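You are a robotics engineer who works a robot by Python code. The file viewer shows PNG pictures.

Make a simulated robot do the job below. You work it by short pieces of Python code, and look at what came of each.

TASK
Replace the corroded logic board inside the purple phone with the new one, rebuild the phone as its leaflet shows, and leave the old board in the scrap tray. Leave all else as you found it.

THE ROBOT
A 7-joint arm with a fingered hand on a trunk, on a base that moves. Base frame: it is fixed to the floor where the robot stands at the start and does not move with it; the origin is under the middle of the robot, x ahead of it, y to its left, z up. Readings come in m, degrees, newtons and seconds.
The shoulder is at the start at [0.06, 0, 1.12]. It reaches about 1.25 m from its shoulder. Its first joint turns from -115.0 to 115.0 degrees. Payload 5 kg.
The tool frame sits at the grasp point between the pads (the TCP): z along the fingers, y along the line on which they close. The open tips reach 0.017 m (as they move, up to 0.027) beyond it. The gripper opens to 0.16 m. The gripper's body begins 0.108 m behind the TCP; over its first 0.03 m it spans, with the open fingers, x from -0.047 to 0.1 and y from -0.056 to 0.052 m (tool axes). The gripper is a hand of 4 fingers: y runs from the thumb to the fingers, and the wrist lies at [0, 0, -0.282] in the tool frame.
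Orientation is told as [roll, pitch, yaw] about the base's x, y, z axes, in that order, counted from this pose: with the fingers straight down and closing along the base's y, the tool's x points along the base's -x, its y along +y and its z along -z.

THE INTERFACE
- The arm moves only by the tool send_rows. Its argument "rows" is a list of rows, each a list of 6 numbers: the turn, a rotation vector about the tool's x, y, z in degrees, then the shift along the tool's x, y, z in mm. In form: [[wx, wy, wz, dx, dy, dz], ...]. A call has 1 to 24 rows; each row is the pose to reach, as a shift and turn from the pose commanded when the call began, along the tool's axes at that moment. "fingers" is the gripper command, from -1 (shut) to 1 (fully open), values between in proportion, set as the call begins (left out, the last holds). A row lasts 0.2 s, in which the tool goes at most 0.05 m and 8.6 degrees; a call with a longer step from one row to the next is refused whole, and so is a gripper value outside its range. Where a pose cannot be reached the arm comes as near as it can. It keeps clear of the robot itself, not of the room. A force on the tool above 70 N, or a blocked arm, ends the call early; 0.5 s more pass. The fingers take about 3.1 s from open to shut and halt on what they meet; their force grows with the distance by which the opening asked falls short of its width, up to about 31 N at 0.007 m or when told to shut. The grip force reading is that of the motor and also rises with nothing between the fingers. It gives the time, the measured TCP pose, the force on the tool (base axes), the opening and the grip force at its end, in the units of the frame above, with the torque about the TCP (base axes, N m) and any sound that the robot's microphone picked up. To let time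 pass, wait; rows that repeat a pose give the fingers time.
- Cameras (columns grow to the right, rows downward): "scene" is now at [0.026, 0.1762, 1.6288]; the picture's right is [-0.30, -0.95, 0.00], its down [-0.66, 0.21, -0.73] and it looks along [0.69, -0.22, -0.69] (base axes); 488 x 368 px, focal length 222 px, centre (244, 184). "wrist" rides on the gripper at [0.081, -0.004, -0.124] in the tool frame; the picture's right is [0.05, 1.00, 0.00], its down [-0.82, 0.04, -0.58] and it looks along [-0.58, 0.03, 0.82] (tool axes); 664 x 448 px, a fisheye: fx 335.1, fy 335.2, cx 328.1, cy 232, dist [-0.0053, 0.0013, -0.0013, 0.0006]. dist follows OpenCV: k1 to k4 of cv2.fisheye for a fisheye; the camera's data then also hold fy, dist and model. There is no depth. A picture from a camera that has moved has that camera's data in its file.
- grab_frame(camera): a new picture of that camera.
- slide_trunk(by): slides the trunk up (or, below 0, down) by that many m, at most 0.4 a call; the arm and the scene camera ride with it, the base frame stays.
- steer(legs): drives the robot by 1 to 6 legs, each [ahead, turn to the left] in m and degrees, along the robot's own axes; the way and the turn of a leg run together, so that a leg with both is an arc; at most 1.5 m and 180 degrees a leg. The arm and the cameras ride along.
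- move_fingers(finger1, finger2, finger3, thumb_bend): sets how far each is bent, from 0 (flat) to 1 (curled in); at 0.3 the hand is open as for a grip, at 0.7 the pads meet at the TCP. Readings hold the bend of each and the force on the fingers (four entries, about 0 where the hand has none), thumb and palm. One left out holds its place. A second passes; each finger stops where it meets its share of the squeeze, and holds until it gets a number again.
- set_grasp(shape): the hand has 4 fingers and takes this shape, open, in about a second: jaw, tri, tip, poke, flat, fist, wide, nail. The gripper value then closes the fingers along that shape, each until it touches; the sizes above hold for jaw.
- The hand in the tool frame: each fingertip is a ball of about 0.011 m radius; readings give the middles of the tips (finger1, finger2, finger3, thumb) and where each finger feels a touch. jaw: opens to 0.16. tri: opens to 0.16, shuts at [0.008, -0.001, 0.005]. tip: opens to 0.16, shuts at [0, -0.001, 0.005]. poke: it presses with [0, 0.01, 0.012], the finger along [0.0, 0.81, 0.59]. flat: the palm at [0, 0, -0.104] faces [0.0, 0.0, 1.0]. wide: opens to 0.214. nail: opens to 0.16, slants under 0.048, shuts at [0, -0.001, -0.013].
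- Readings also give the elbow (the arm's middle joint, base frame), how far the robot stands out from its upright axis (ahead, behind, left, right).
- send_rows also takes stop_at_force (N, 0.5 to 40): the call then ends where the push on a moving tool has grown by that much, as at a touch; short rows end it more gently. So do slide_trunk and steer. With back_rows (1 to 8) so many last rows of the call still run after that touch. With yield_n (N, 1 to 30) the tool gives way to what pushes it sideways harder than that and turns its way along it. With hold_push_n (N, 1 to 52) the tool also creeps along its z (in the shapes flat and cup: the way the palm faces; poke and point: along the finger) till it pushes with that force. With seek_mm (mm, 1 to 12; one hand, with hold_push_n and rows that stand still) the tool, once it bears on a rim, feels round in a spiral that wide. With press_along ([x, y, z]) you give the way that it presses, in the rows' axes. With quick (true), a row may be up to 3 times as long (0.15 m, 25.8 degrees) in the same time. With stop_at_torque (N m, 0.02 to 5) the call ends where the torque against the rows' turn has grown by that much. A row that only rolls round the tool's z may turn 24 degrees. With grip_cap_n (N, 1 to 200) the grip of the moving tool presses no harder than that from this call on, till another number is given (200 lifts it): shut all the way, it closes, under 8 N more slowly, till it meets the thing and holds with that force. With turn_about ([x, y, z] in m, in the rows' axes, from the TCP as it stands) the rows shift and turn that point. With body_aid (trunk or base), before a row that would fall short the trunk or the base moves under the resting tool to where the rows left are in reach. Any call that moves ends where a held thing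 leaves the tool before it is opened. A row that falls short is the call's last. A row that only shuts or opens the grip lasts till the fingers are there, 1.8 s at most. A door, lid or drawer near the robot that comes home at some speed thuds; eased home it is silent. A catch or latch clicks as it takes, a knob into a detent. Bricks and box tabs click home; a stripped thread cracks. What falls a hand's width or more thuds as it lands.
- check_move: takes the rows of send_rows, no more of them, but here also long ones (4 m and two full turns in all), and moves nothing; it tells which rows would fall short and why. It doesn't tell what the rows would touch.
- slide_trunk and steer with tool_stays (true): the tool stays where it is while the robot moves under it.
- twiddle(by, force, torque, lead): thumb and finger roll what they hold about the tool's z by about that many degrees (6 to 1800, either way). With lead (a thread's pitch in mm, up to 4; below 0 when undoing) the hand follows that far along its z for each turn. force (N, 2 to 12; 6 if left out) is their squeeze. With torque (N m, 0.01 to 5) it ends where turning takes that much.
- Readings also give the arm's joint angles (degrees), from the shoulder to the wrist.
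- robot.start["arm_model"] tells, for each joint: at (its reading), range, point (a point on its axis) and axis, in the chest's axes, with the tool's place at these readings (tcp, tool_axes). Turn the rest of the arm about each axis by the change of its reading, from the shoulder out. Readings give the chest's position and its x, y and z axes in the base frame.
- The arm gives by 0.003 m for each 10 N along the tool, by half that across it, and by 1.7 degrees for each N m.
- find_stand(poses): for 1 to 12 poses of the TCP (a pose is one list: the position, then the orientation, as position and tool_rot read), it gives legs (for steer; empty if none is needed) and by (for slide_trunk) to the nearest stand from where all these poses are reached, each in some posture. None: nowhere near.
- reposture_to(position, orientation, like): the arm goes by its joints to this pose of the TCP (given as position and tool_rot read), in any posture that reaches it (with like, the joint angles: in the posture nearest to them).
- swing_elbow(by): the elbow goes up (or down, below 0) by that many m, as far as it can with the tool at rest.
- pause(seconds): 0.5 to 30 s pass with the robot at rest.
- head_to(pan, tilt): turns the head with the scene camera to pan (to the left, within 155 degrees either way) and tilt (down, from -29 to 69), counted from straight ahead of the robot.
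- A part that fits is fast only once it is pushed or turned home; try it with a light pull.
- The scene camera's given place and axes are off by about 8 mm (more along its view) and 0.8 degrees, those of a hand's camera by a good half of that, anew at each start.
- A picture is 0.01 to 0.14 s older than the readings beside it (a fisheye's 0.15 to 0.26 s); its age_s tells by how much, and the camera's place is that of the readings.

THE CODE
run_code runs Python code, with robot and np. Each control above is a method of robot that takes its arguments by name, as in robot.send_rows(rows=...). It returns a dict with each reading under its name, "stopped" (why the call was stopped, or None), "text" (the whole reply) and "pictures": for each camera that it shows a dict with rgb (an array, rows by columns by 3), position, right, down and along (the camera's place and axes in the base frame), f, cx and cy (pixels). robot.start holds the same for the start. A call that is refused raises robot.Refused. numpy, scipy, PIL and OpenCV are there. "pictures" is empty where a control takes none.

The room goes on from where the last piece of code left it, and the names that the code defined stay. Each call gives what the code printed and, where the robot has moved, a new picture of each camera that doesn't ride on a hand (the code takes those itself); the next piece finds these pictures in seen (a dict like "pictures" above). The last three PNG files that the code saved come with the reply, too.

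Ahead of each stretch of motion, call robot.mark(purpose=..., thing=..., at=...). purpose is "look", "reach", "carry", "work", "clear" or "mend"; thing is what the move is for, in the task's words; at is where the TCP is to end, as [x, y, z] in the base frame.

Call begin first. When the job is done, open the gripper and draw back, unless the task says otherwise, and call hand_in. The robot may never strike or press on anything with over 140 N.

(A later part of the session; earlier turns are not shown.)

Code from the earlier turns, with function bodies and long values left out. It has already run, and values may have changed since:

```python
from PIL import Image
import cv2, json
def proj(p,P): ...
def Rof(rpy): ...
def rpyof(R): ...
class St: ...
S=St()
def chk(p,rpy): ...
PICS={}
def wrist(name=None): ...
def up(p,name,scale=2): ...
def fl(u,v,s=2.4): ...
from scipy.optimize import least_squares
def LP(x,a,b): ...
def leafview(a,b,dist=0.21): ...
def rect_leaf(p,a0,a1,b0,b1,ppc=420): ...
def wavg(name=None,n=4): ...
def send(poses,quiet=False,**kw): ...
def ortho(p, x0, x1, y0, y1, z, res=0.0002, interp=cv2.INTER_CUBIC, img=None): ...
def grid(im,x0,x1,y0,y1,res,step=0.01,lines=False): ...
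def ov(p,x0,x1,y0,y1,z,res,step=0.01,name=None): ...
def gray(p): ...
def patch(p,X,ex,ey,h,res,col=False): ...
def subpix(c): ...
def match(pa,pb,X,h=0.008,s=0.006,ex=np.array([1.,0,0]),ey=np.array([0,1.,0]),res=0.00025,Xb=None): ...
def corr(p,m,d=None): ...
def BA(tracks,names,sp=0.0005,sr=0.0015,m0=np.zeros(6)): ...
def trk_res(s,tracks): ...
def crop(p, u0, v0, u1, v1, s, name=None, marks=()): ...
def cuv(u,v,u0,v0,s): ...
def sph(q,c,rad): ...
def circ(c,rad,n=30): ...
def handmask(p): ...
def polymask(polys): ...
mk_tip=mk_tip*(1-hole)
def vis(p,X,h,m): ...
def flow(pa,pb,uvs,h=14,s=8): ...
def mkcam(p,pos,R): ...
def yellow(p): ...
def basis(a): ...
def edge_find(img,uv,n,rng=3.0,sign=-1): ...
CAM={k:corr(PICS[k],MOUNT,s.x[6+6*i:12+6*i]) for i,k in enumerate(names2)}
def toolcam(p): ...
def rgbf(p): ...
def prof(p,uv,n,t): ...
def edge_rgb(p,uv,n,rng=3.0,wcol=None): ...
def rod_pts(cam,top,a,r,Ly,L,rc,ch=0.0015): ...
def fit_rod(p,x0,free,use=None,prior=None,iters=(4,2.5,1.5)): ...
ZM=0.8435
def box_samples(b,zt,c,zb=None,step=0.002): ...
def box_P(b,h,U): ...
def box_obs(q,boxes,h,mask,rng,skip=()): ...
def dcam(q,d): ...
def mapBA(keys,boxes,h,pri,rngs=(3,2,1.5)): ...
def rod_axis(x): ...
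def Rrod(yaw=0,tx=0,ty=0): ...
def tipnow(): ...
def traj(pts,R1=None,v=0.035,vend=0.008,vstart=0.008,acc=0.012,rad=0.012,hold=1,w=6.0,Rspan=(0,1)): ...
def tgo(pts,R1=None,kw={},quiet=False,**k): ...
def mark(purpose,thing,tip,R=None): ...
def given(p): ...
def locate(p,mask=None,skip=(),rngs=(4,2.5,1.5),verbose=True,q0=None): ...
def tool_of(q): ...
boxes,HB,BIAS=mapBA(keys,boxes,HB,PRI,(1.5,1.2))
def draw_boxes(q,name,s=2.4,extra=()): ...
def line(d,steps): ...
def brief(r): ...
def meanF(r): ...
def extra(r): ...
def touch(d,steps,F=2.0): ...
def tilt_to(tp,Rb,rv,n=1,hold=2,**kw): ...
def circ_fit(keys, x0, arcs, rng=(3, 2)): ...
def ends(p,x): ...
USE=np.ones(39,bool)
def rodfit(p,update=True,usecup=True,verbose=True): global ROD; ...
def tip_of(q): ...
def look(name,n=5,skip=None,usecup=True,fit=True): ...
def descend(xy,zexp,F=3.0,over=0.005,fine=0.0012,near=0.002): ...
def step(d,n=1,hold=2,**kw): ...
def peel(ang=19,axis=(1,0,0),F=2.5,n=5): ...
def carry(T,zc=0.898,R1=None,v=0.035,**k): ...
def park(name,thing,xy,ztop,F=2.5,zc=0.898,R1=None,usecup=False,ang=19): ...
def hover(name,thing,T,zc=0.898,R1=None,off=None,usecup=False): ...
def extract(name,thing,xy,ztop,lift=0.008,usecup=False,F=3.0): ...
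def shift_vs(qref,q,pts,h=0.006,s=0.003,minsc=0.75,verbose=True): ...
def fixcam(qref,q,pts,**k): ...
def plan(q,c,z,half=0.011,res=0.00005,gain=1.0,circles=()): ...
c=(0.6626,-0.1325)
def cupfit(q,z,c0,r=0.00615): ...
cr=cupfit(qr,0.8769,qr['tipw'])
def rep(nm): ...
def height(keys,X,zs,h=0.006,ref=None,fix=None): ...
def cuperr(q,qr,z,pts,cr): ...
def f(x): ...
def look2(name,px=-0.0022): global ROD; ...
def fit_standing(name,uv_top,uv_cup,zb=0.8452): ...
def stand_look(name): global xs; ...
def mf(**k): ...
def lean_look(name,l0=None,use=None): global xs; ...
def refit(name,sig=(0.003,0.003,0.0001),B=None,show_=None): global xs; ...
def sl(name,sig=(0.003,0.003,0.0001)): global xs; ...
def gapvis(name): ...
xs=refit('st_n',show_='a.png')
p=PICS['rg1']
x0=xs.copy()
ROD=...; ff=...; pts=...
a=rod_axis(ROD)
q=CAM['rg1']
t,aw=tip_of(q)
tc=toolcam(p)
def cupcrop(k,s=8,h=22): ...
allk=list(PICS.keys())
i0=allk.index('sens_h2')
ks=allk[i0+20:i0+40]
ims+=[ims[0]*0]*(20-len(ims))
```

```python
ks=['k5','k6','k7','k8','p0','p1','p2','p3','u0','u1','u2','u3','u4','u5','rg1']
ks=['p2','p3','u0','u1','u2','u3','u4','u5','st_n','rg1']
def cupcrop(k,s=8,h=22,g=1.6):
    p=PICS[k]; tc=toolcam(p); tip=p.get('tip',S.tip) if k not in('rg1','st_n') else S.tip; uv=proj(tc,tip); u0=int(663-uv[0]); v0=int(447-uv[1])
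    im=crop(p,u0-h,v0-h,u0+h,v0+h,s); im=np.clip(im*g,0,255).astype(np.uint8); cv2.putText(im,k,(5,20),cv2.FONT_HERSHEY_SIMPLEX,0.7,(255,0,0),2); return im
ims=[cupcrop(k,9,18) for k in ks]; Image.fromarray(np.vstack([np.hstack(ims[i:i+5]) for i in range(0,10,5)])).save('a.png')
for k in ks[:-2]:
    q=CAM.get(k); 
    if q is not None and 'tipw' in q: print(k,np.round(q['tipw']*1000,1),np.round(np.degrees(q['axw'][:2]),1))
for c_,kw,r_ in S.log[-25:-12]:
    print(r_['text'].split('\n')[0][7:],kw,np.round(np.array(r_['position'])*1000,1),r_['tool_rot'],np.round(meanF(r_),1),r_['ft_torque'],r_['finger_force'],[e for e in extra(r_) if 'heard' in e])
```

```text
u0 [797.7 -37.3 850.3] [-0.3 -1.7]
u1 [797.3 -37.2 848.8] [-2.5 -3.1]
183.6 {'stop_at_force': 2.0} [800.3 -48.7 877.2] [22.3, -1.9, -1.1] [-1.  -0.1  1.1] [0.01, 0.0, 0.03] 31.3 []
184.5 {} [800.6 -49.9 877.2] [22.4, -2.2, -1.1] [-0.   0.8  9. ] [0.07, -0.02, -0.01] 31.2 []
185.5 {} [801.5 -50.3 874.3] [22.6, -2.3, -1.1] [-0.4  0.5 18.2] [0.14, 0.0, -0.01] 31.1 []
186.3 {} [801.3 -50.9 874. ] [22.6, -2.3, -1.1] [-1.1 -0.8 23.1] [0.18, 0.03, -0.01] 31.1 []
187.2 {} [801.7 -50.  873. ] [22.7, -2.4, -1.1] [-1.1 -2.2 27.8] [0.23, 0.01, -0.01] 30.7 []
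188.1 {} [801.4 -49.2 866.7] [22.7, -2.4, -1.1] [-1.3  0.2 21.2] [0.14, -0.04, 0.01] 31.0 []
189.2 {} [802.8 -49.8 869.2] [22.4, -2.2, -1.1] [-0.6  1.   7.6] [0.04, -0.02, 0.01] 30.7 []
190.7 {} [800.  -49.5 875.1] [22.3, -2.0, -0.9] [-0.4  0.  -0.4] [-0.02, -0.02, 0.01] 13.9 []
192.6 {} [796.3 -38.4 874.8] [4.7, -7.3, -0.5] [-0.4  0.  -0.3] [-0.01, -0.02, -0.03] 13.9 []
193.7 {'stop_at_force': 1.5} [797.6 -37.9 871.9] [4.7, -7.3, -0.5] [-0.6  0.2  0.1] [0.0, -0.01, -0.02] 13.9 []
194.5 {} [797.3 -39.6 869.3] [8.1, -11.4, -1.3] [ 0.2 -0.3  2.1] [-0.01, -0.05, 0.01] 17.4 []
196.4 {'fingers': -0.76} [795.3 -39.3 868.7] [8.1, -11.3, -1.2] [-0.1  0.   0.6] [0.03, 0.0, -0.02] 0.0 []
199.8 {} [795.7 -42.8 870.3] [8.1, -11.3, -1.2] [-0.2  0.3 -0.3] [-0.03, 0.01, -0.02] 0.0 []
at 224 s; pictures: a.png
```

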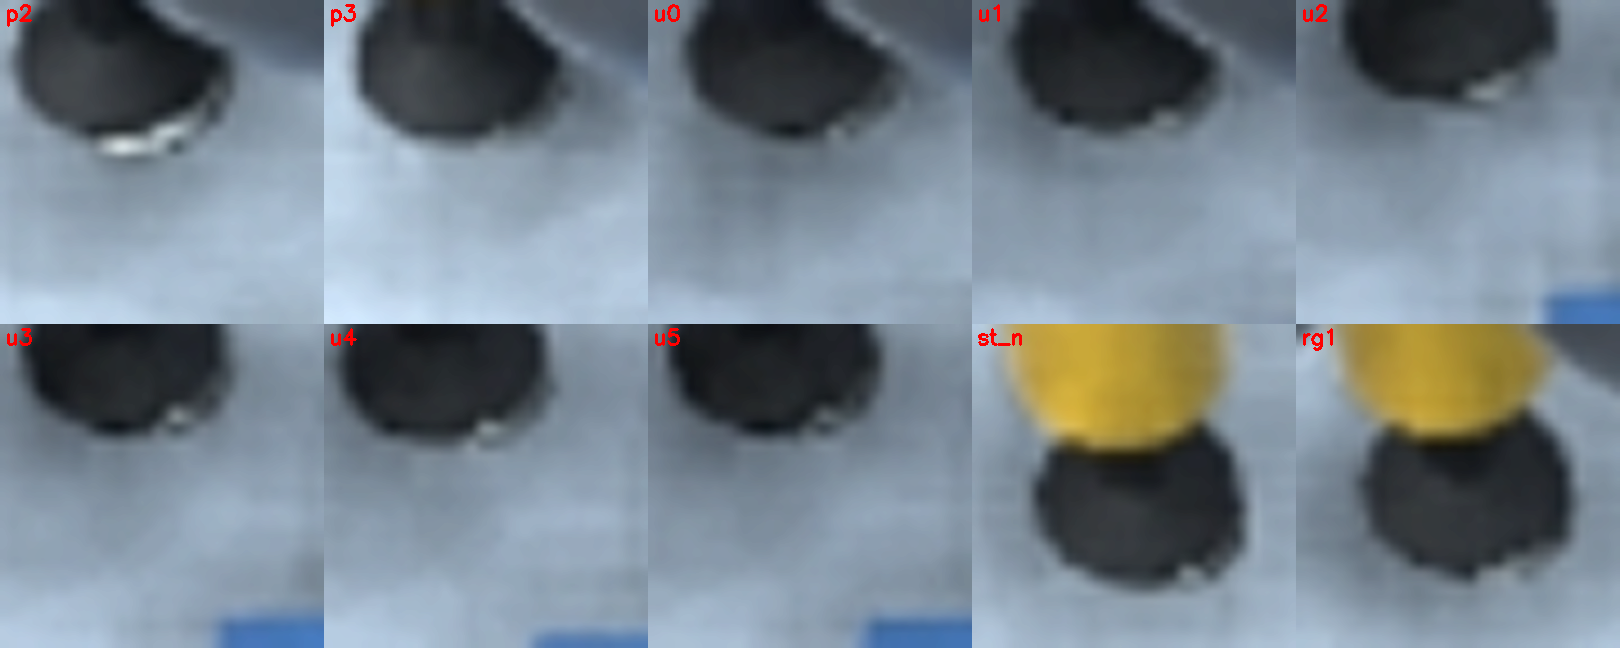

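```python
ks=['c6','t2','t4','t6','c7','t9','t12','t15','t18','c8']
tp0=PICS['c6'].get('tip',np.array([0.003,-0.001,0.035]))
def cupcrop2(k,s=9,h=18,g=1.3):
    p=PICS[k]; tc=toolcam(p); uv=proj(tc,tp0); u0=int(663-uv[0]); v0=int(447-uv[1])
    im=crop(p,u0-h,v0-h,u0+h,v0+h,s); im=np.clip(im*g,0,255).astype(np.uint8); cv2.putText(im,k,(5,20),cv2.FONT_HERSHEY_SIMPLEX,0.7,(255,0,0),2); return im
ims=[cupcrop2(k) for k in ks]; Image.fromarray(np.vstack([np.hstack(ims[i:i+5]) for i in range(0,10,5)])).save('a.png')
for c_,kw,r_ in S.log[:45]:
    print(r_['text'].split('\n')[0][7:],kw,np.round(c_[0]*1000,1),np.round(np.array(r_['position'])*1000,1),r_['tool_rot'],np.round(meanF(r_),1),r_['ft_torque'],r_['finger_force'],[e for e in extra(r_) if 'heard' in e])
```

```text
2.7 {} [ 740.  700. 1000.] [737.5 700.6 998.7] [-0.2, -27.7, -0.1] [-0.4 -0.4  0.5] [0.01, 0.03, -0.02] 0.2 []
4.2 {} [ 854.4  812.5 1021.9] [ 784.8  745.3 1007.3] [0.0, -27.3, 0.1] [-0.6  0.4 -0.4] [-0.04, -0.04, -0.02] 0.1 []
6.1 {} [ 839.   571.2 1026.8] [ 840.   571.5 1028. ] [-0.1, -26.0, 0.0] [ 0.5 -0.4 -0.1] [-0.03, -0.02, 0.0] 0.0 []
9.3 {} [ 700.   60. 1000.] [ 698.6   61.3 1001.3] [0.2, 10.0, -0.2] [-0.9 -0.4 -0.4] [0.0, 0.03, -0.03] 0.0 []
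10.8 {} [ 700. -100.  960.] [ 699.2 -102.   962.9] [0.1, 10.0, -0.2] [-0.1  0.5 -0.2] [-0.01, -0.01, 0.0] 0.0 []
12.5 {} [ 700. -300.  970.] [ 699.  -300.8  971.3] [0.3, 0.1, 0.0] [ 0.2 -0.3 -0.8] [-0.01, 0.03, 0.03] 0.1 []
15.2 {'fingers': -0.5} [ 748.1 -347.4  918. ] [ 746.7 -346.7  920.6] [0.2, 0.2, -0.1] [ 0.3  0.4 -0.2] [0.04, 0.0, 0.0] 0.1 []
17.5 {'fingers': -0.62} [ 748.  -346.5  881. ] [ 747.2 -346.4  879.7] [0.2, 0.2, -0.1] [ 0.  -0.4 -0.7] [-0.02, -0.03, -0.01] 0.0 []
18.9 {'fingers': -1} [ 748.  -347.7  881. ] [ 748.6 -348.1  881.2] [0.2, 0.1, -0.1] [ 0.4 -0.4  0. ] [-0.01, 0.03, 0.01] 30.9 []
20.9 {'fingers': -0.75} [ 745.1 -347.3  881. ] [ 744.8 -347.8  882. ] [0.2, 0.1, -0.1] [ 0.2 -0.1  0. ] [-0.07, 0.0, 0.0] 0.0 []
22.8 {'fingers': -1} [ 745.1 -347.3  881. ] [ 744.9 -347.7  882. ] [0.3, 0.1, -0.1] [ 0.1 -0.1  0. ] [0.06, 0.0, -0.02] 30.9 []
24.7 {} [ 745.1 -347.3  923. ] [ 744.1 -346.9  922.6] [0.2, 0.1, -0.1] [-0.6  0.3  0.7] [0.01, -0.04, 0.0] 30.7 []
27.5 {} [668.  -89.4 927.6] [667.9 -88.8 926.2] [4.8, 0.1, -0.3] [ 0.8  0.5 -0.4] [0.03, -0.01, 0.02] 30.7 []
30.7 {'stop_at_force': 3.0} [668.  -88.7 911.6] [668.9 -87.9 912.6] [4.8, 0.1, -0.3] [0.1 0.2 1. ] [0.04, 0.03, 0.01] 30.9 []
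32.0 {} [668.  -88.8 911.4] [669.  -87.9 912.5] [4.8, 0.1, -0.3] [-0.5 -0.1  2.1] [0.0, 0.01, 0.01] 31.2 []
33.1 {} [668.  -88.8 915. ] [669.  -87.8 913. ] [4.8, 0.1, -0.3] [-0.5  0.3 -4.7] [0.0, 0.02, -0.01] 30.5 []
33.9 {} [668.  -88.8 917. ] [668.6 -89.4 914.7] [4.8, 0.0, -0.3] [-0.3  0.  -0.8] [-0.01, 0.03, -0.03] 30.9 ['heard: pop']
36.4 {} [656.  116.1 902.6] [655.2 115.7 900.4] [4.7, 0.1, -0.3] [ 0.3 -0.1 -0.6] [0.0, -0.01, -0.01] 31.3 []
39.0 {'stop_at_force': 2.5} [657.5 117.1 886.6] [657.9 117.6 888.2] [4.7, 0.1, -0.3] [ 0.1 -0.7  1. ] [0.01, 0.0, -0.01] 30.8 []
39.6 {} [657.4 117.  886.2] [657.8 117.3 888. ] [4.8, 0.0, -0.3] [-0.2  1.   3.9] [0.02, -0.01, 0.01] 30.8 []
40.7 {} [657.4 117.  892.2] [659.1 117.2 892.4] [4.8, 0.1, -0.3] [ 0.4 -0.4 -0.7] [0.02, 0.0, 0.01] 30.6 []
41.4 {} [657.4 117.  887.6] [658.2 116.1 889. ] [4.8, 0.1, -0.3] [ 0.3 -0.2  0. ] [-0.01, 0.01, 0.03] 31.2 []
42.3 {} [657.4 115.6 887.5] [657.2 115.1 890.5] [6.7, 0.0, -0.3] [ 0.1 -0.  -0.2] [0.0, -0.02, -0.02] 31.0 []
43.1 {} [657.4 114.3 887.4] [657.2 113.9 889.2] [8.5, 0.0, -0.4] [0.1 0.1 2.2] [-0.01, 0.01, 0.01] 30.9 []
43.9 {} [657.4 112.9 887.2] [658.6 113.4 888.7] [10.8, 0.3, -0.3] [0.3 0.1 2.5] [0.0, 0.0, 0.01] 31.2 []
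45.1 {} [657.4 112.9 893.2] [658.2 113.6 893.9] [10.8, 0.3, -0.3] [-0.2  0.  -0.1] [-0.05, -0.01, 0.0] 13.9 []
46.3 {} [657.4 112.9 886.9] [658.5 112.1 889.2] [10.8, 0.3, -0.3] [-0.3 -0.2  6. ] [-0.05, -0.01, -0.01] 30.9 []
47.4 {} [657.4 110.9 886.6] [658.1 110.3 889. ] [13.7, -0.1, -0.3] [0.2 0.2 2.2] [-0.03, 0.0, 0.02] 30.6 []
48.4 {} [657.4 109.  886.2] [658.2 108.7 889. ] [16.6, 0.0, -0.3] [0.3 0.  5.3] [-0.05, -0.03, -0.03] 31.1 []
49.3 {} [657.4 107.  885.6] [657.6 106.4 889.2] [19.7, 0.0, -0.3] [0.  0.1 6.8] [-0.01, 0.04, 0.01] 31.6 []
50.2 {} [657.4 105.1 885. ] [658.5 105.2 889.3] [22.8, 0.3, -0.5] [ 0.5 -0.5  5.2] [-0.04, -0.02, 0.0] 30.8 []
51.3 {} [657.4 105.1 894. ] [657.3 105.6 895.1] [22.8, 0.2, -0.4] [-0.2  0.2  0.1] [-0.01, -0.01, 0.0] 14.2 []
54.2 {} [ 698.6 -139.9  926.3] [ 698.6 -139.1  924.8] [2.4, 0.0, -0.1] [ 0.4  0.3 -0.3] [0.02, 0.01, 0.01] 13.8 []
56.3 {'stop_at_force': 3.0} [ 697.6 -140.4  909.1] [ 697.7 -140.6  912.2] [2.4, 0.0, -0.1] [0.1 0.6 0.3] [-0.03, 0.01, 0.02] 19.0 []
57.7 {} [ 697.6 -140.4  920.2] [ 698.1 -140.1  920.4] [2.4, 0.0, -0.1] [-0.2 -0.1 -0.2] [0.0, 0.01, 0.0] 14.5 ['heard: pop']
59.6 {} [ 804.2 -139.   890.4] [ 803.3 -140.1  891.3] [2.4, 0.0, -0.1] [ 0.2 -0.2 -1.1] [-0.01, -0.02, -0.01] 13.8 []
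61.4 {'stop_at_force': 2.0} [ 805.3 -137.9  876.1] [ 805.3 -139.3  881.8] [2.4, 0.0, -0.1] [ 1.   0.  -0.1] [-0.01, 0.01, 0.0] 17.0 []
62.7 {'hold_push_n': 2.5} [ 805.3 -146.8  881.7] [ 804.9 -146.   882.2] [16.4, 0.1, -0.1] [ 0.  -0.3  3.2] [-0.07, -0.01, 0.02] 30.5 []
64.0 {} [ 804.9 -146.   891.2] [ 805.5 -147.6  888.3] [16.5, 0.3, -0.1] [ 0.2 -0.4 -0.4] [-0.01, -0.01, 0.03] 13.6 []
65.1 {} [ 804.9 -146.   884.7] [ 805.  -147.8  883.8] [16.5, 0.3, -0.1] [0.  0.2 1.2] [0.0, 0.02, 0.02] 20.6 []
66.4 {'hold_push_n': 2.5} [ 804.9 -150.3  884. ] [ 805.5 -150.7  882.5] [23.2, 0.2, -0.1] [-0.1 -0.6  0.3] [-0.02, 0.0, 0.02] 14.1 []
67.4 {} [ 805.5 -150.7  891.5] [ 805.8 -151.6  891.1] [23.2, 0.1, -0.1] [-0.3  0.6 -0.7] [-0.04, 0.0, 0.02] 14.6 []
69.5 {} [674.9 -87.6 918.7] [674.7 -86.3 918.1] [5.3, 0.3, -0.1] [ 0.1 -0.5 -0.3] [-0.03, -0.01, 0.02] 14.2 []
71.2 {'stop_at_force': 3.0} [674.4 -86.8 906.4] [673.6 -87.  911.2] [5.3, 0.4, -0.1] [0.8 0.9 0.6] [-0.03, -0.01, -0.03] 19.2 []
73.5 {'fingers': -0.76} [670.  -86.8 911.5] [670.7 -87.4 910.7] [5.3, 0.4, -0.1] [-0.3  0.  -0.3] [0.02, 0.0, 0.02] 0.1 []
at 224 s; pictures: a.png
```

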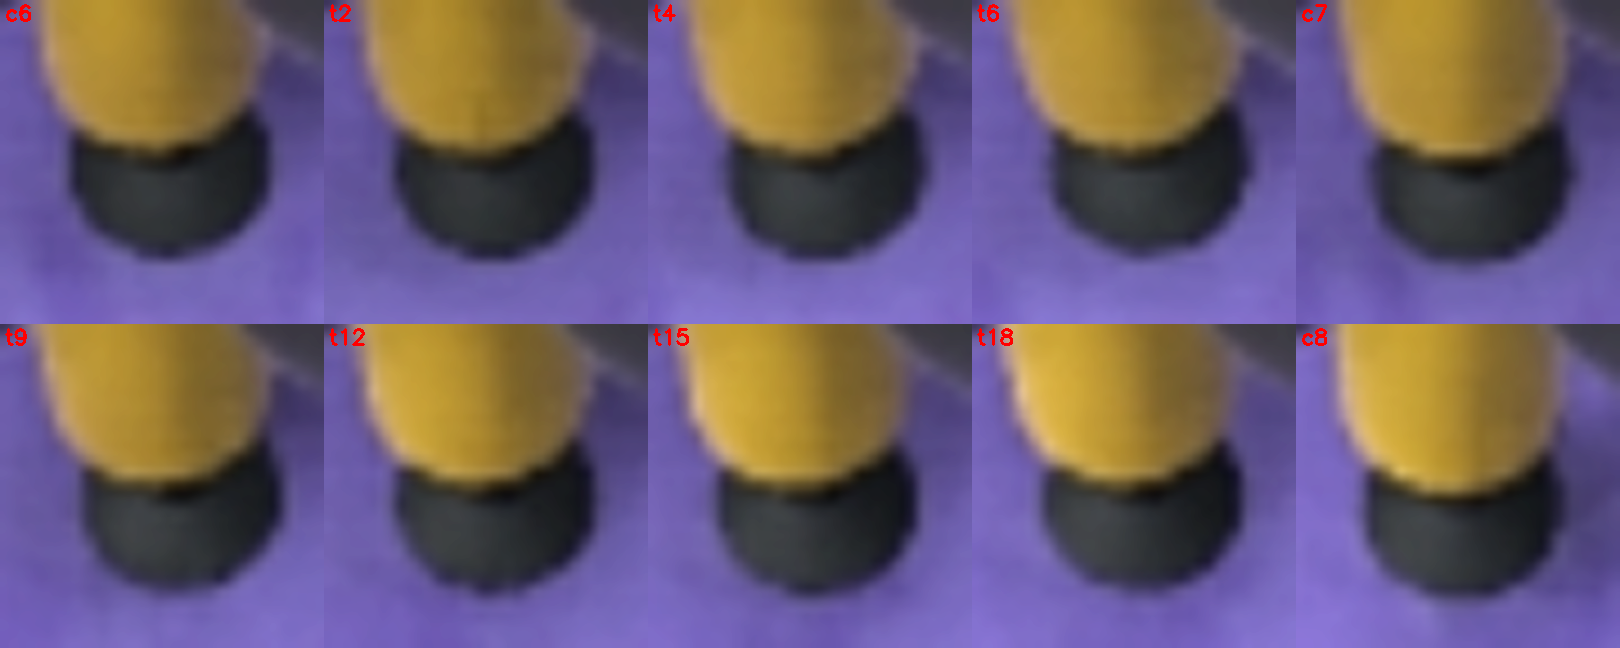

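```python
mark('mend','fingerprint sensor',tipnow()+[0,0,0.007])
r=step([0,0,0.007],3,2)
q=look('rg2',usecup=False)
Image.fromarray(np.hstack([cupcrop('rg1',12,28),cupcrop('rg2',12,28)])).save('a.png')
```

```text
tip [807.8 -39.3 851.4] F [-0.29 -0.39 -0.36] Tq [0.0, -0.03, -0.03] grip 31.4 []
rod tip [ 5.57 -0.92 31.85] pitch 6.17 roll -4.62 med 0.08 pinch x 2.68
loc n 225 med 0.214 d [-0.97 -3.01  1.82] [ 0.08 -0.24  0.22]
rg2 tip [804.85 -39.35 854.89] lean [ 5.2  -3.38] off [-1.82  0.11  1.96] ['touch: [-, [-0.0001, 0.0064, 0.0052], -, [0.0, -0.0065, 0.004]]']
at 225 s; pictures: scene, a.png
```

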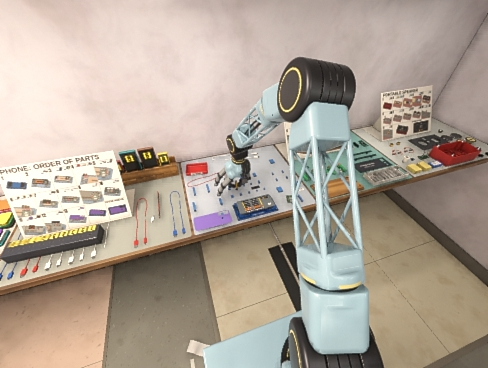

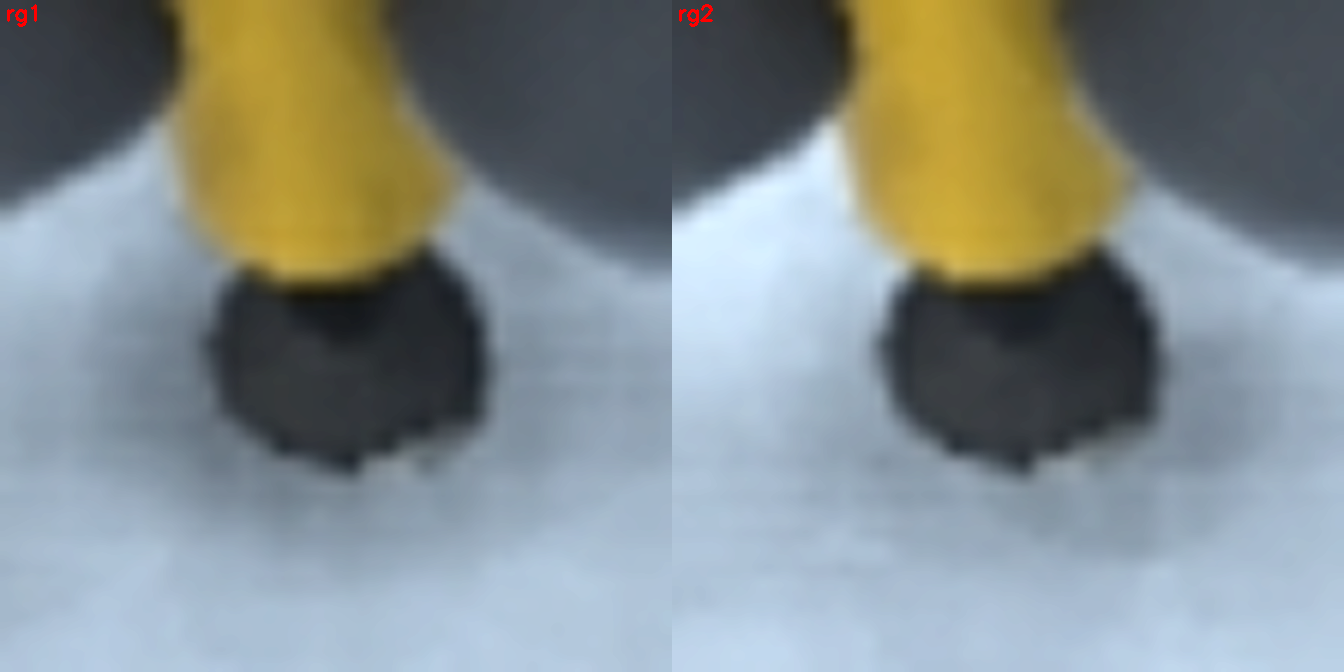

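```python
T=[0.8245,-0.1625,0.8575]; R1=Rrod()
mark('carry','fingerprint sensor',T,R1); carry(T,0.864,R1,hold=3)
q=look('w1',usecup=False)
t=q['tipw']
Image.fromarray(np.hstack([cupcrop('w1',12,28),cv2.resize(plan(q,t,t[2],half=0.012,gain=1.5,circles=[(t,0.00615)]),(672,672))])).save('a.png'); up(PICS['w1'],'b.png',2)
```

```text
rod tip [ 5.66 -0.72 31.26] pitch 6.32 roll -4.99 med 0.10 pinch x 2.76
loc n 232 med 0.175 d [-0.73 -0.65  0.16] [ 0.01 -0.07  0.22]
w1 tip [ 824.2  -161.93  858.4 ] lean [-0.13 -0.39] off [-1.96  0.53  2.27] ['touch: [-, [-0.0002, 0.0069, 0.0046], -, [-0.0006, -0.0062, 0.0041]]']
at 227 s; pictures: scene, a.png, b.png
```

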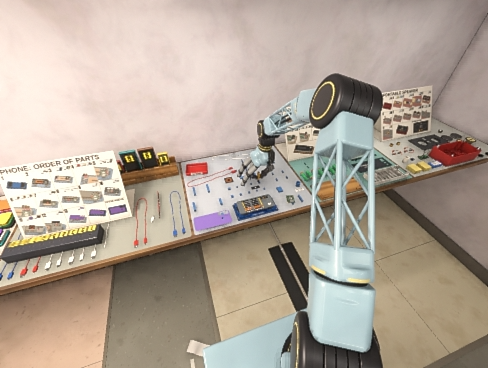

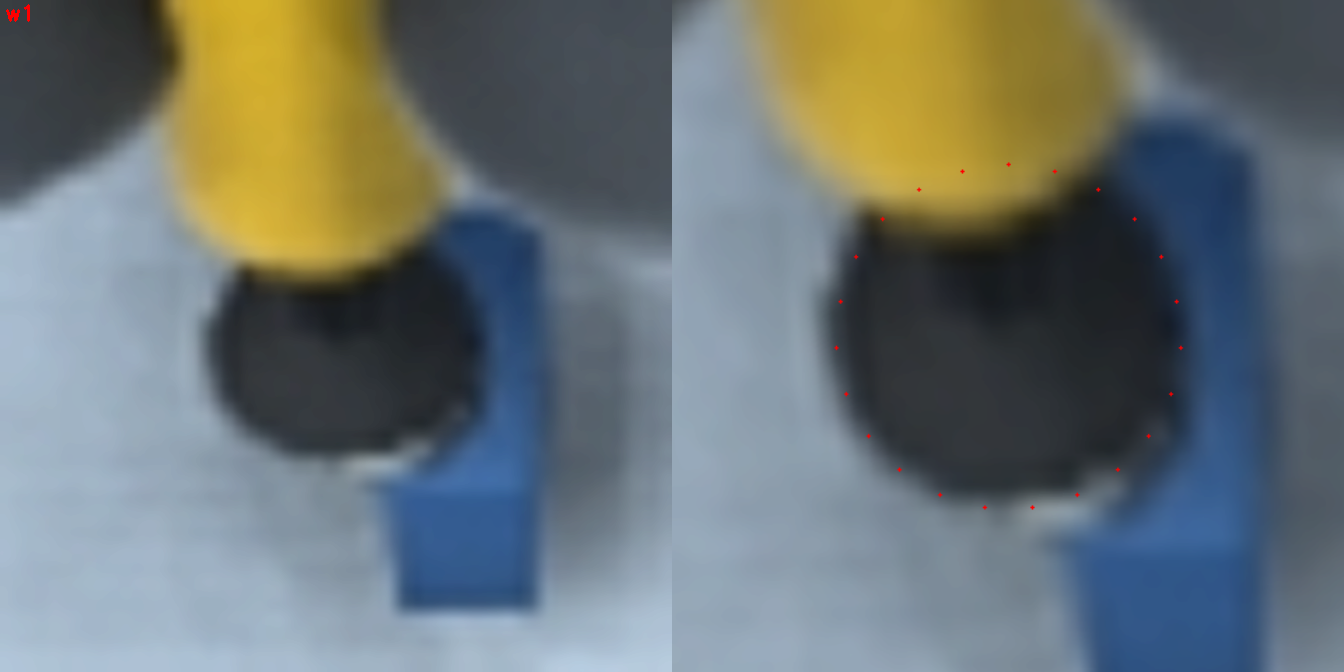

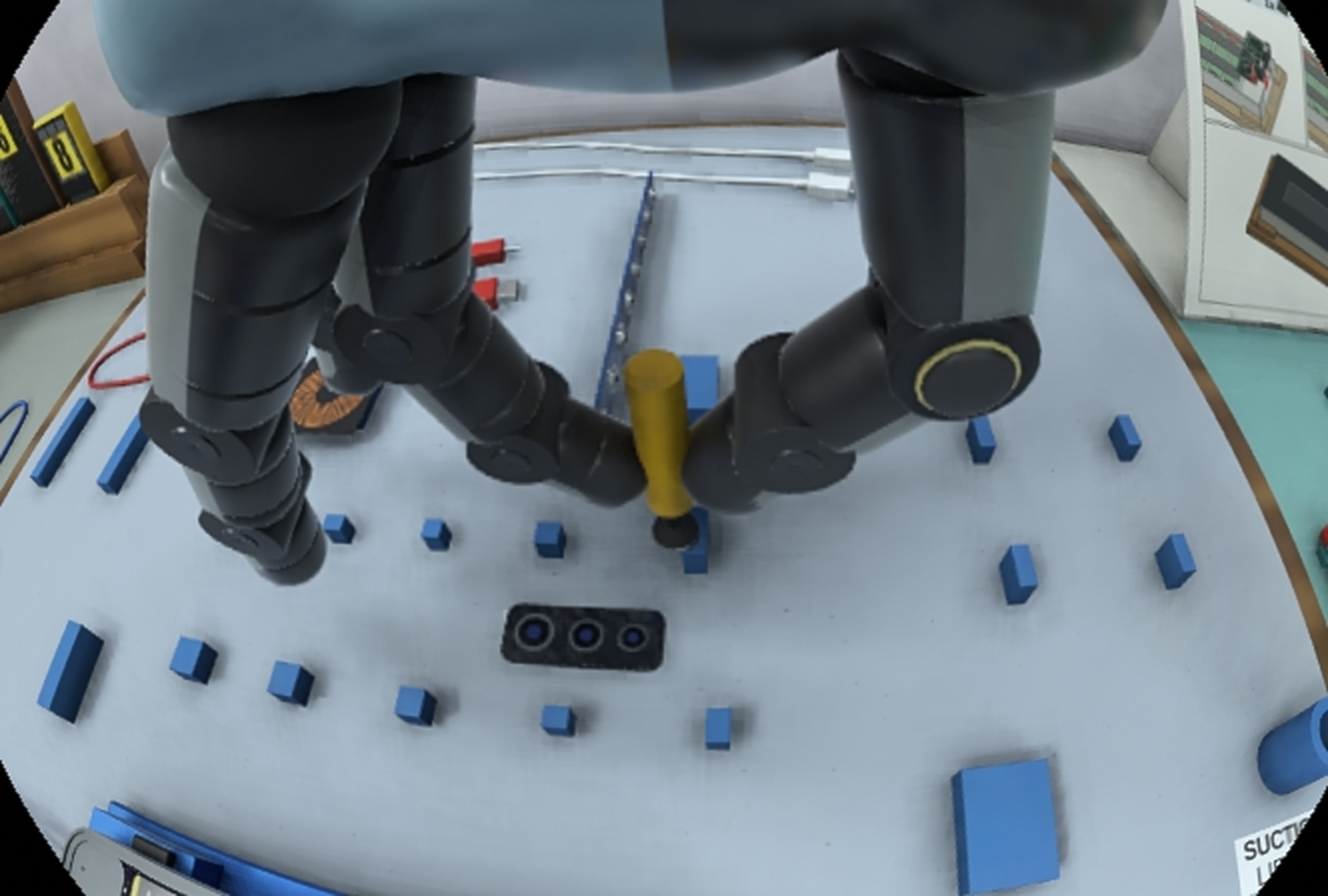

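```python
R1=Rrod(42,40,0); print(rpyof(R1),R1@S.ax)
T=np.array([0.8277,-0.1555,0.8545]); pT=T-S.off-R1@S.tip
chk(pT,rpyof(R1))
for nm,v in dict(c1=[0.1,-0.056,-0.108],c2=[0.1,0.052,-0.108],cam=[0.1,0,-0.108],c3=[-0.047,-0.056,-0.108],thumb=[0,-0.015,0.003],tj=[0,-0.04,-0.015],tk=[0,-0.06,-0.05],f1=[0.03,0.095,0.004],f3=[-0.03,0.095,0.004],wr=[0,0,-0.282]).items(): print(nm,np.round(pT+R1@np.array(v),3))
k='l1'; q=CAM.get(k,PICS[k])
Image.fromarray(ortho(q if 'right' in q else PICS[k],0.68,0.77,-0.40,-0.30,ZM,0.00012)).save('a.png')
```

```text
[ 38.8512 -30.5916  30.4793] [-0.      0.6428 -0.766 ]
every row is in reach
fingertips at the last pose, as now bent (base frame): [[0.748, -0.137, 0.909], [0.824, -0.164, 0.879], [0.792, -0.111, 0.939], [0.843, -0.18, 0.866]]
c1 [ 0.793 -0.329  0.868]
c2 [ 0.721 -0.274  0.926]
cam [ 0.756 -0.3    0.898]
c3 [ 0.903 -0.264  0.943]
thumb [ 0.843 -0.182  0.866]
tj [ 0.859 -0.208  0.865]
tk [ 0.872 -0.244  0.878]
f1 [ 0.747 -0.138  0.91 ]
f3 [ 0.791 -0.112  0.94 ]
wr [ 0.826 -0.386  1.066]
at 227 s; pictures: scene, a.png
```

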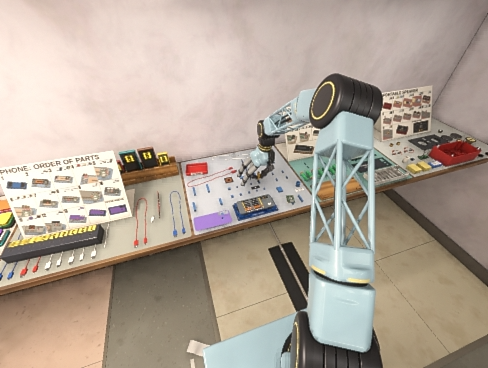

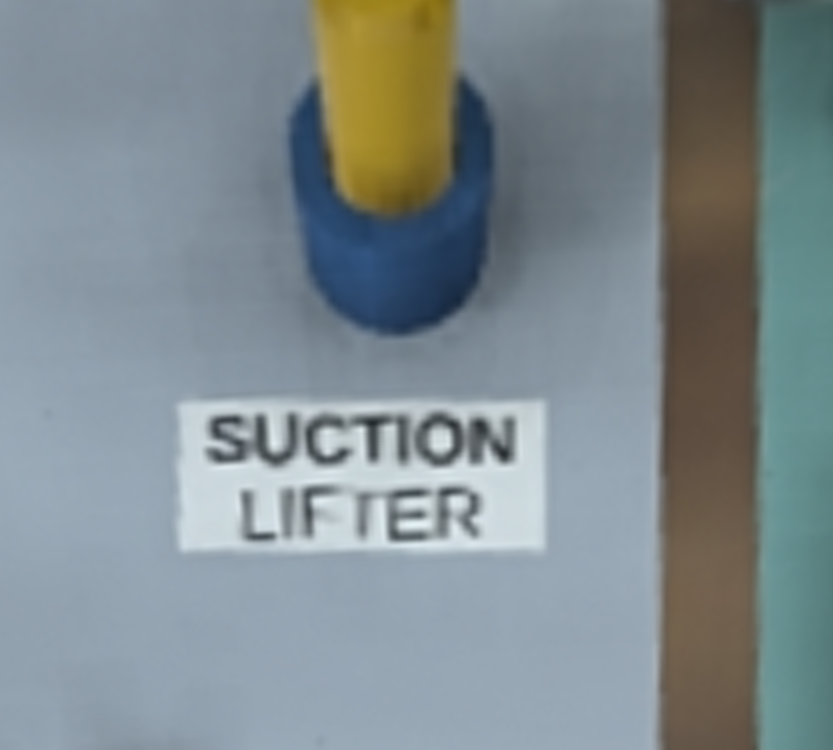

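```python
T=np.array([0.8277,-0.1545,0.8575])
mark('mend','fingerprint sensor',T,R1)
tgo([tipnow()+[0.001,0.004,0.003],T-S.off],R1,quiet=True,hold=3,w=7.0)
q=look('w2',usecup=False); brief(S.last)
crop(q,270,200,410,310,8,'a.png'); up(PICS['w2'],'b.png',2)
```

```text
rod tip [ 6.02 -1.71 31.04] pitch 6.36 roll -7.01 med 0.23 pinch x 3.13
loc n 194 med 0.19 d [0.06 1.36 1.82] [0.13 0.03 0.2 ]
w2 tip [ 830.26 -152.96  856.7 ] lean [ 1.07 35.9 ] off [0.21 2.89 2.04] ['touch: [-, [-0.0002, 0.0072, 0.0048], -, [0.0006, -0.0062, 0.0049]]']
stopped None pos [0.8328, -0.1751, 0.8796] F [1.2, -0.5, 0.3] Tq [-0.01, -0.03, 0.01] w 0.0091 ['mean force: [-0.05, 0.03, 0.26]', 'touch: [-, [-0.0002, 0.0072, 0.0048], -, [0.0006, -0.0062, 0.0049]]']
at 230 s; pictures: scene, a.png, b.png
```

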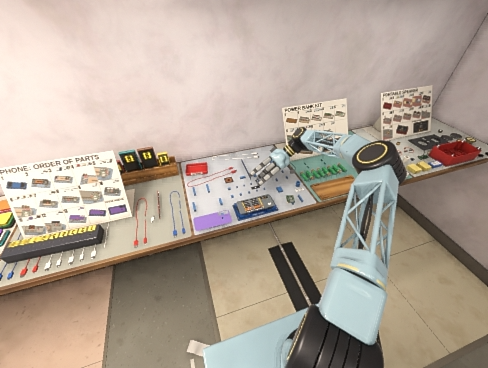

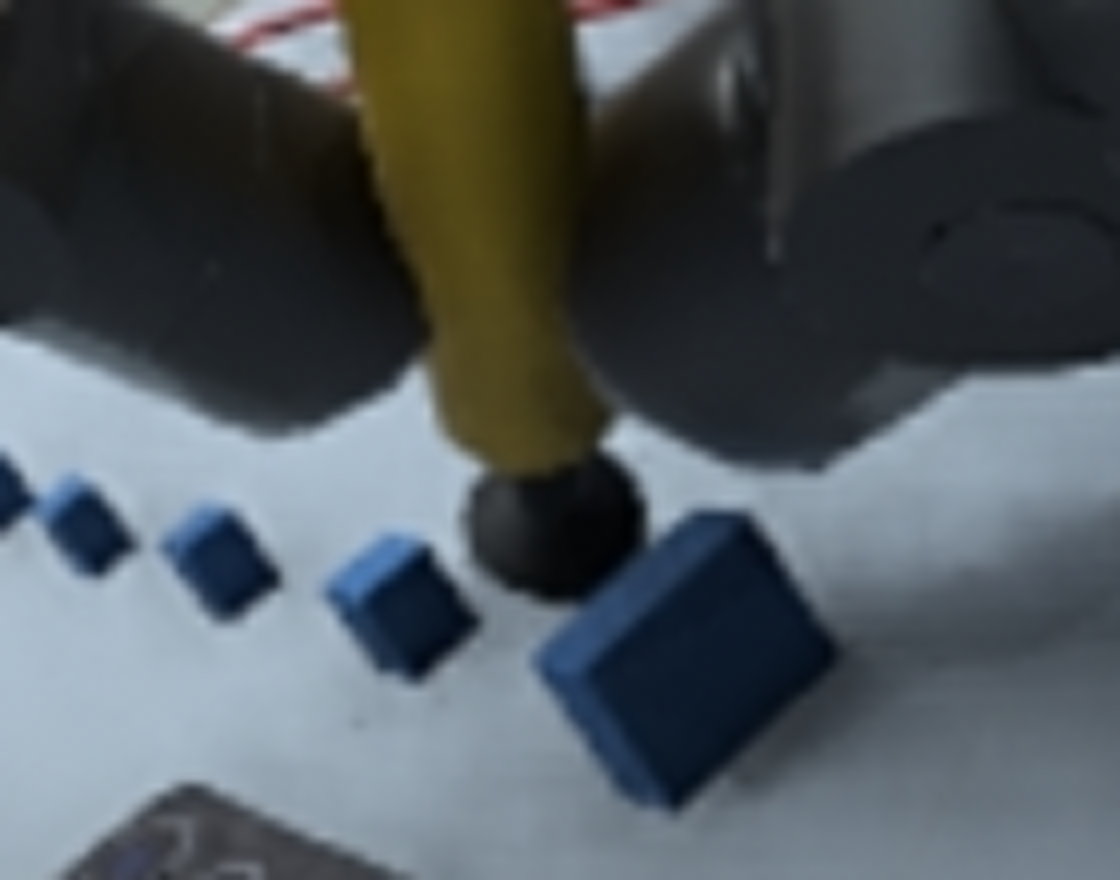

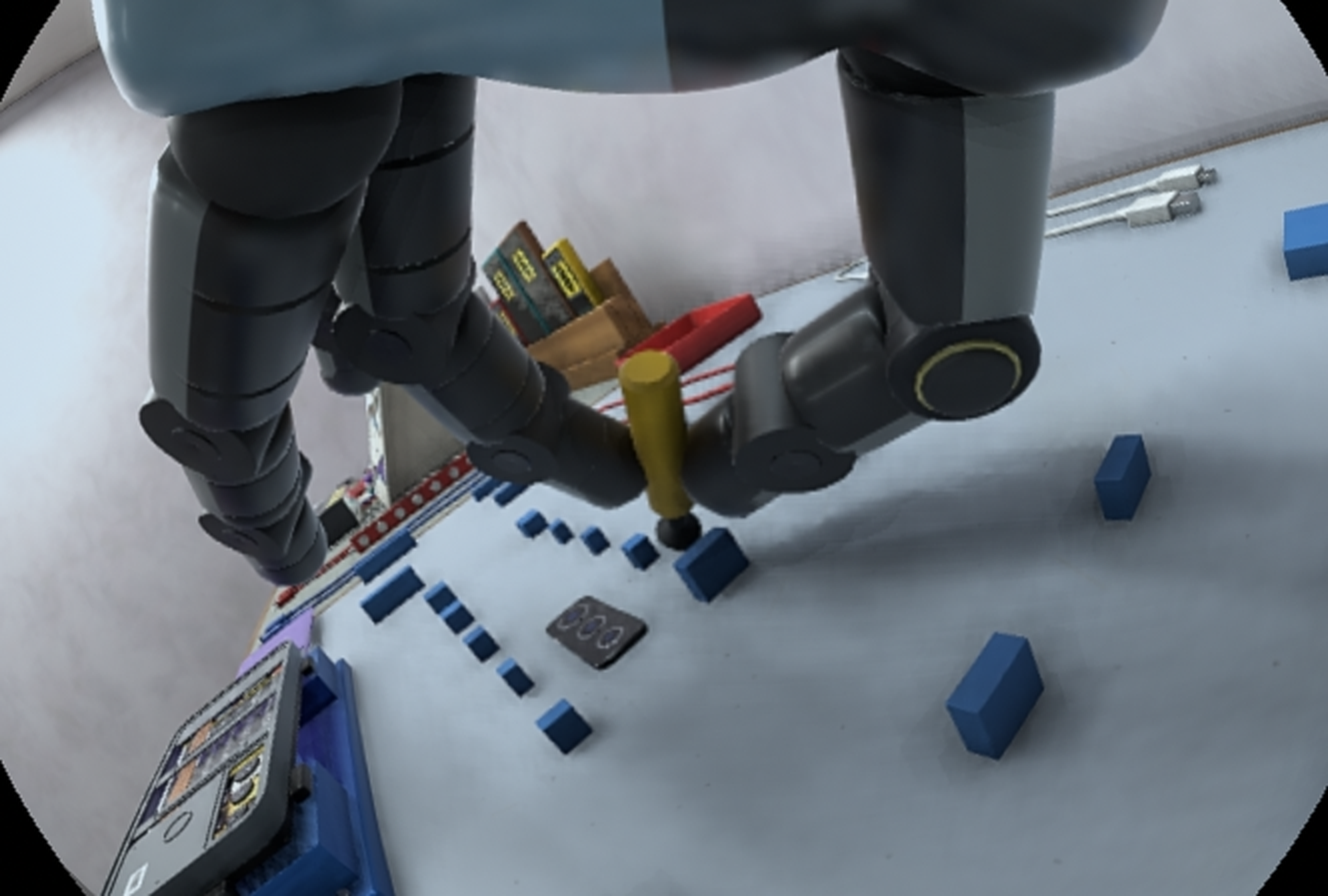

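```python
def rim(q,r=0.00615,n=24,dz=0):
    t,a=q['tipw'],q['axw']; e1,e2=basis(a); th=np.linspace(0,2*np.pi,n,endpoint=False)
    return t+a*dz+r*(np.outer(np.cos(th),e1)+np.outer(np.sin(th),e2))
def boxpts(b,z=0.852):
    return np.array([[b[0]+sx*b[2]/2,b[1]+sy*b[3]/2,zz] for sx in(-1,0,1) for sy in(-1,1) for zz in (z,ZM)])
crop(q,320,240,390,305,14,'a.png',[rim(q),boxpts(boxes[3])]); print(q['position'],HB, rim(q)[:,2].min())
```

```text
[ 0.7672 -0.3134  0.9236] 0.008697386499361899 0.852845844031568
at 230 s; pictures: a.png
```

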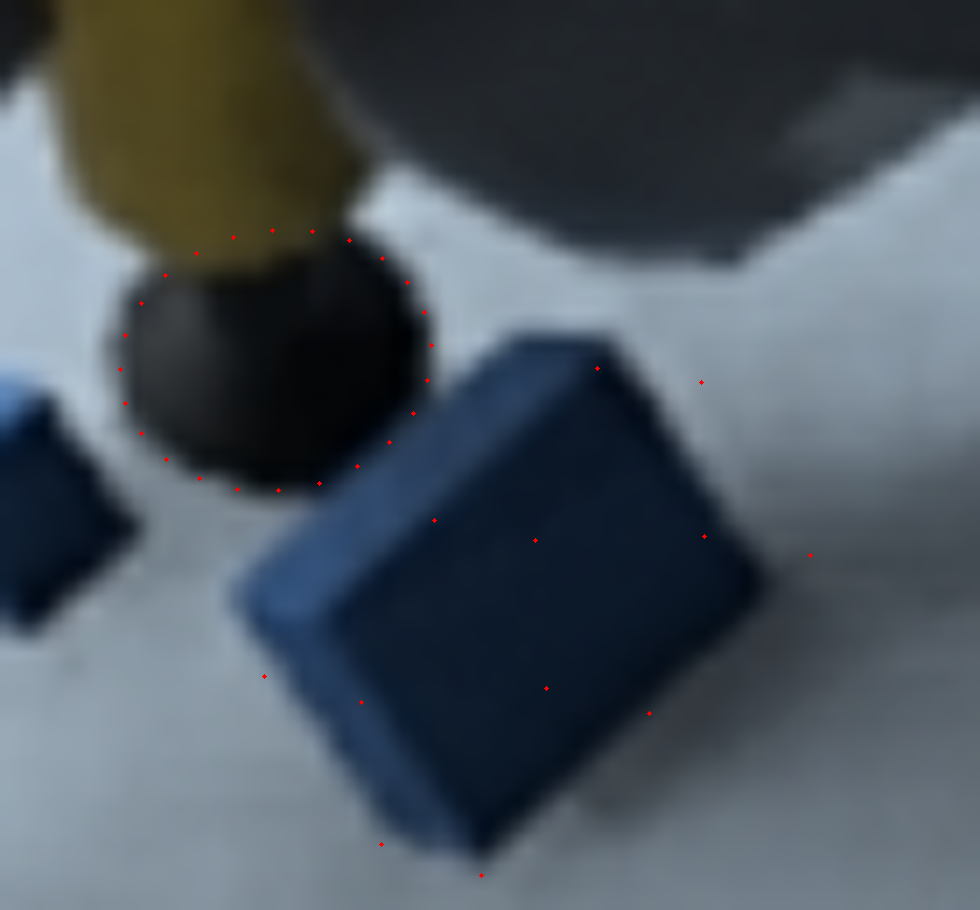

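```python
print(S.skip,ZM)
crop(q,220,200,620,420,3,'a.png',[np.vstack([boxpts(b) for b in boxes])])
```

```text
{17, 18, 3, 1, 22} 0.8435
at 230 s; pictures: a.png
```

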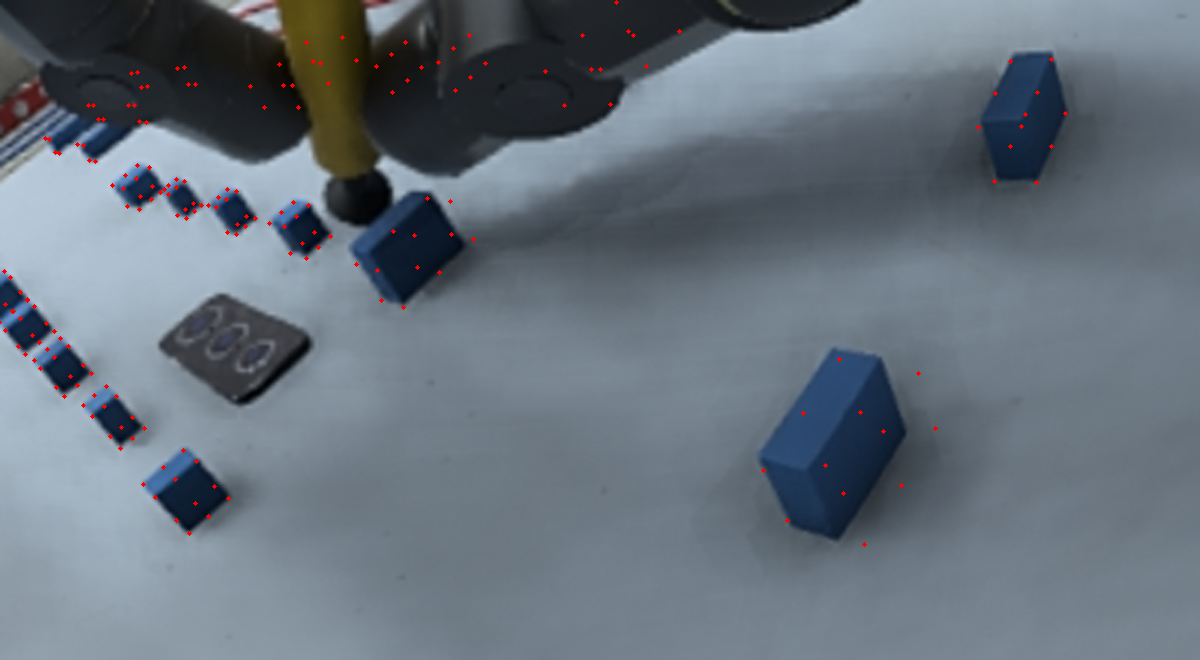

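```python
def fitbox(b0,h0,keys):
    x=np.r_[b0,h0]
    for rng in (5,3,2,1.5):
        obs=[(CAM[k],)+box_obs(CAM[k],x[None,:4],x[4],mk_tip,rng) for k in keys]
        def res(y):
            return np.concatenate([(((proj(q,box_P(y[None,:4][I],y[4],U))-m)*n).sum(1)+BIAS[K])/0.25 for q,I,U,m,n,K in obs if len(I)])
        s=least_squares(res,x,loss='cauchy',x_scale=0.001); x=s.x
    print(np.round(x*1000,2),len(s.fun),np.median(abs(s.fun))*.25); return x
b3=fitbox([0.8272,-0.1665,0.017,0.006],0.0113,['w1','w2','st_l','st_n','rg2','sens_p','coil_p','x3'])
b22=fitbox([0.8139,-0.2615,0.0145,0.0062],0.0113,['w1','w2','sens_p','lens_p'])
crop(q,320,240,390,305,14,'a.png',[rim(q),boxpts(b3,ZM+b3[4])])
```

```text
[ 826.72 -167.25   15.72    6.88   12.07] 117 0.09976085507125906
[ 812.67 -261.55   13.56    5.97   11.18] 88 0.20593975716695617
at 230 s; pictures: a.png
```

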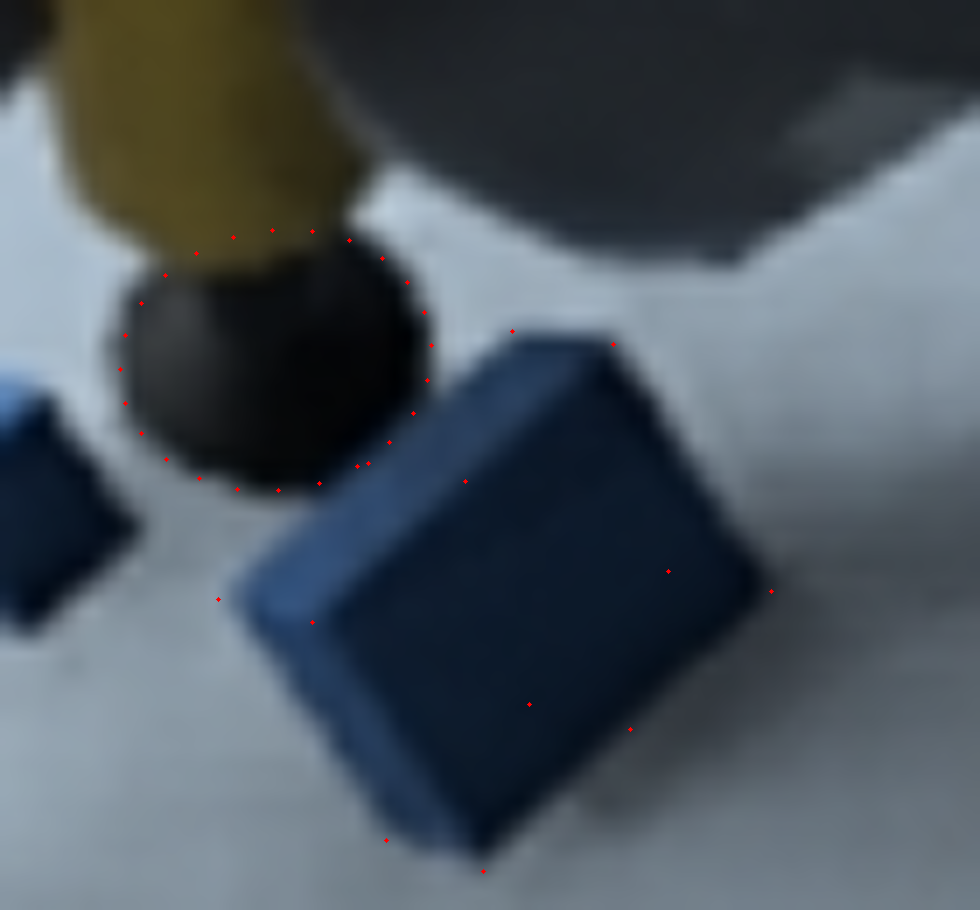

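```python
mark('mend','fingerprint sensor',tipnow()+[-0.003,-0.008,0.0008])
p0=S.p.copy(); ps_=[(p0+[-0.002,-0.002,0.0005],S.R),(p0+[-0.003,-0.004,0.0008],S.R)]+[(p0+[-0.003,-y,0.0008],S.R) for y in (0.005,0.006,0.007,0.008,0.009)]
r=send(ps_,stop_at_force=2.0,quiet=True); brief(r); print((S.p-p0)*1000)
q=look('w3',usecup=False); print('rim low',np.round(rim(q)[rim(q)[:,2].argmin()]*1000,1))
crop(q,320,240,390,305,14,'a.png',[rim(q)])
```

```text
stopped None pos [0.83, -0.1812, 0.8795] F [-0.7, 2.3, 1.0] Tq [0.0, 0.02, -0.02] w 0.0091 ['touch: [-, [0.0001, 0.0068, 0.0048], -, [-0.0001, -0.0065, 0.0037]]']
[-3.  -9.   0.8]
rod tip [ 6.01 -1.77 31.  ] pitch 6.34 roll -7.11 med 0.23 pinch x 3.14
loc n 63 med 0.158 d [0.41 0.13 2.45] [-0.37 -0.13  0.17]
w3 tip [ 827.03 -163.32  856.36] lean [ 1.32 35.55] off [-0.06  1.59  0.9 ] ['touch: [-, [0.0001, 0.0068, 0.0048], -, [-0.0001, -0.0065, 0.0037]]']
rim low [ 827.1 -168.1  852.5]
at 232 s; pictures: scene, a.png
```

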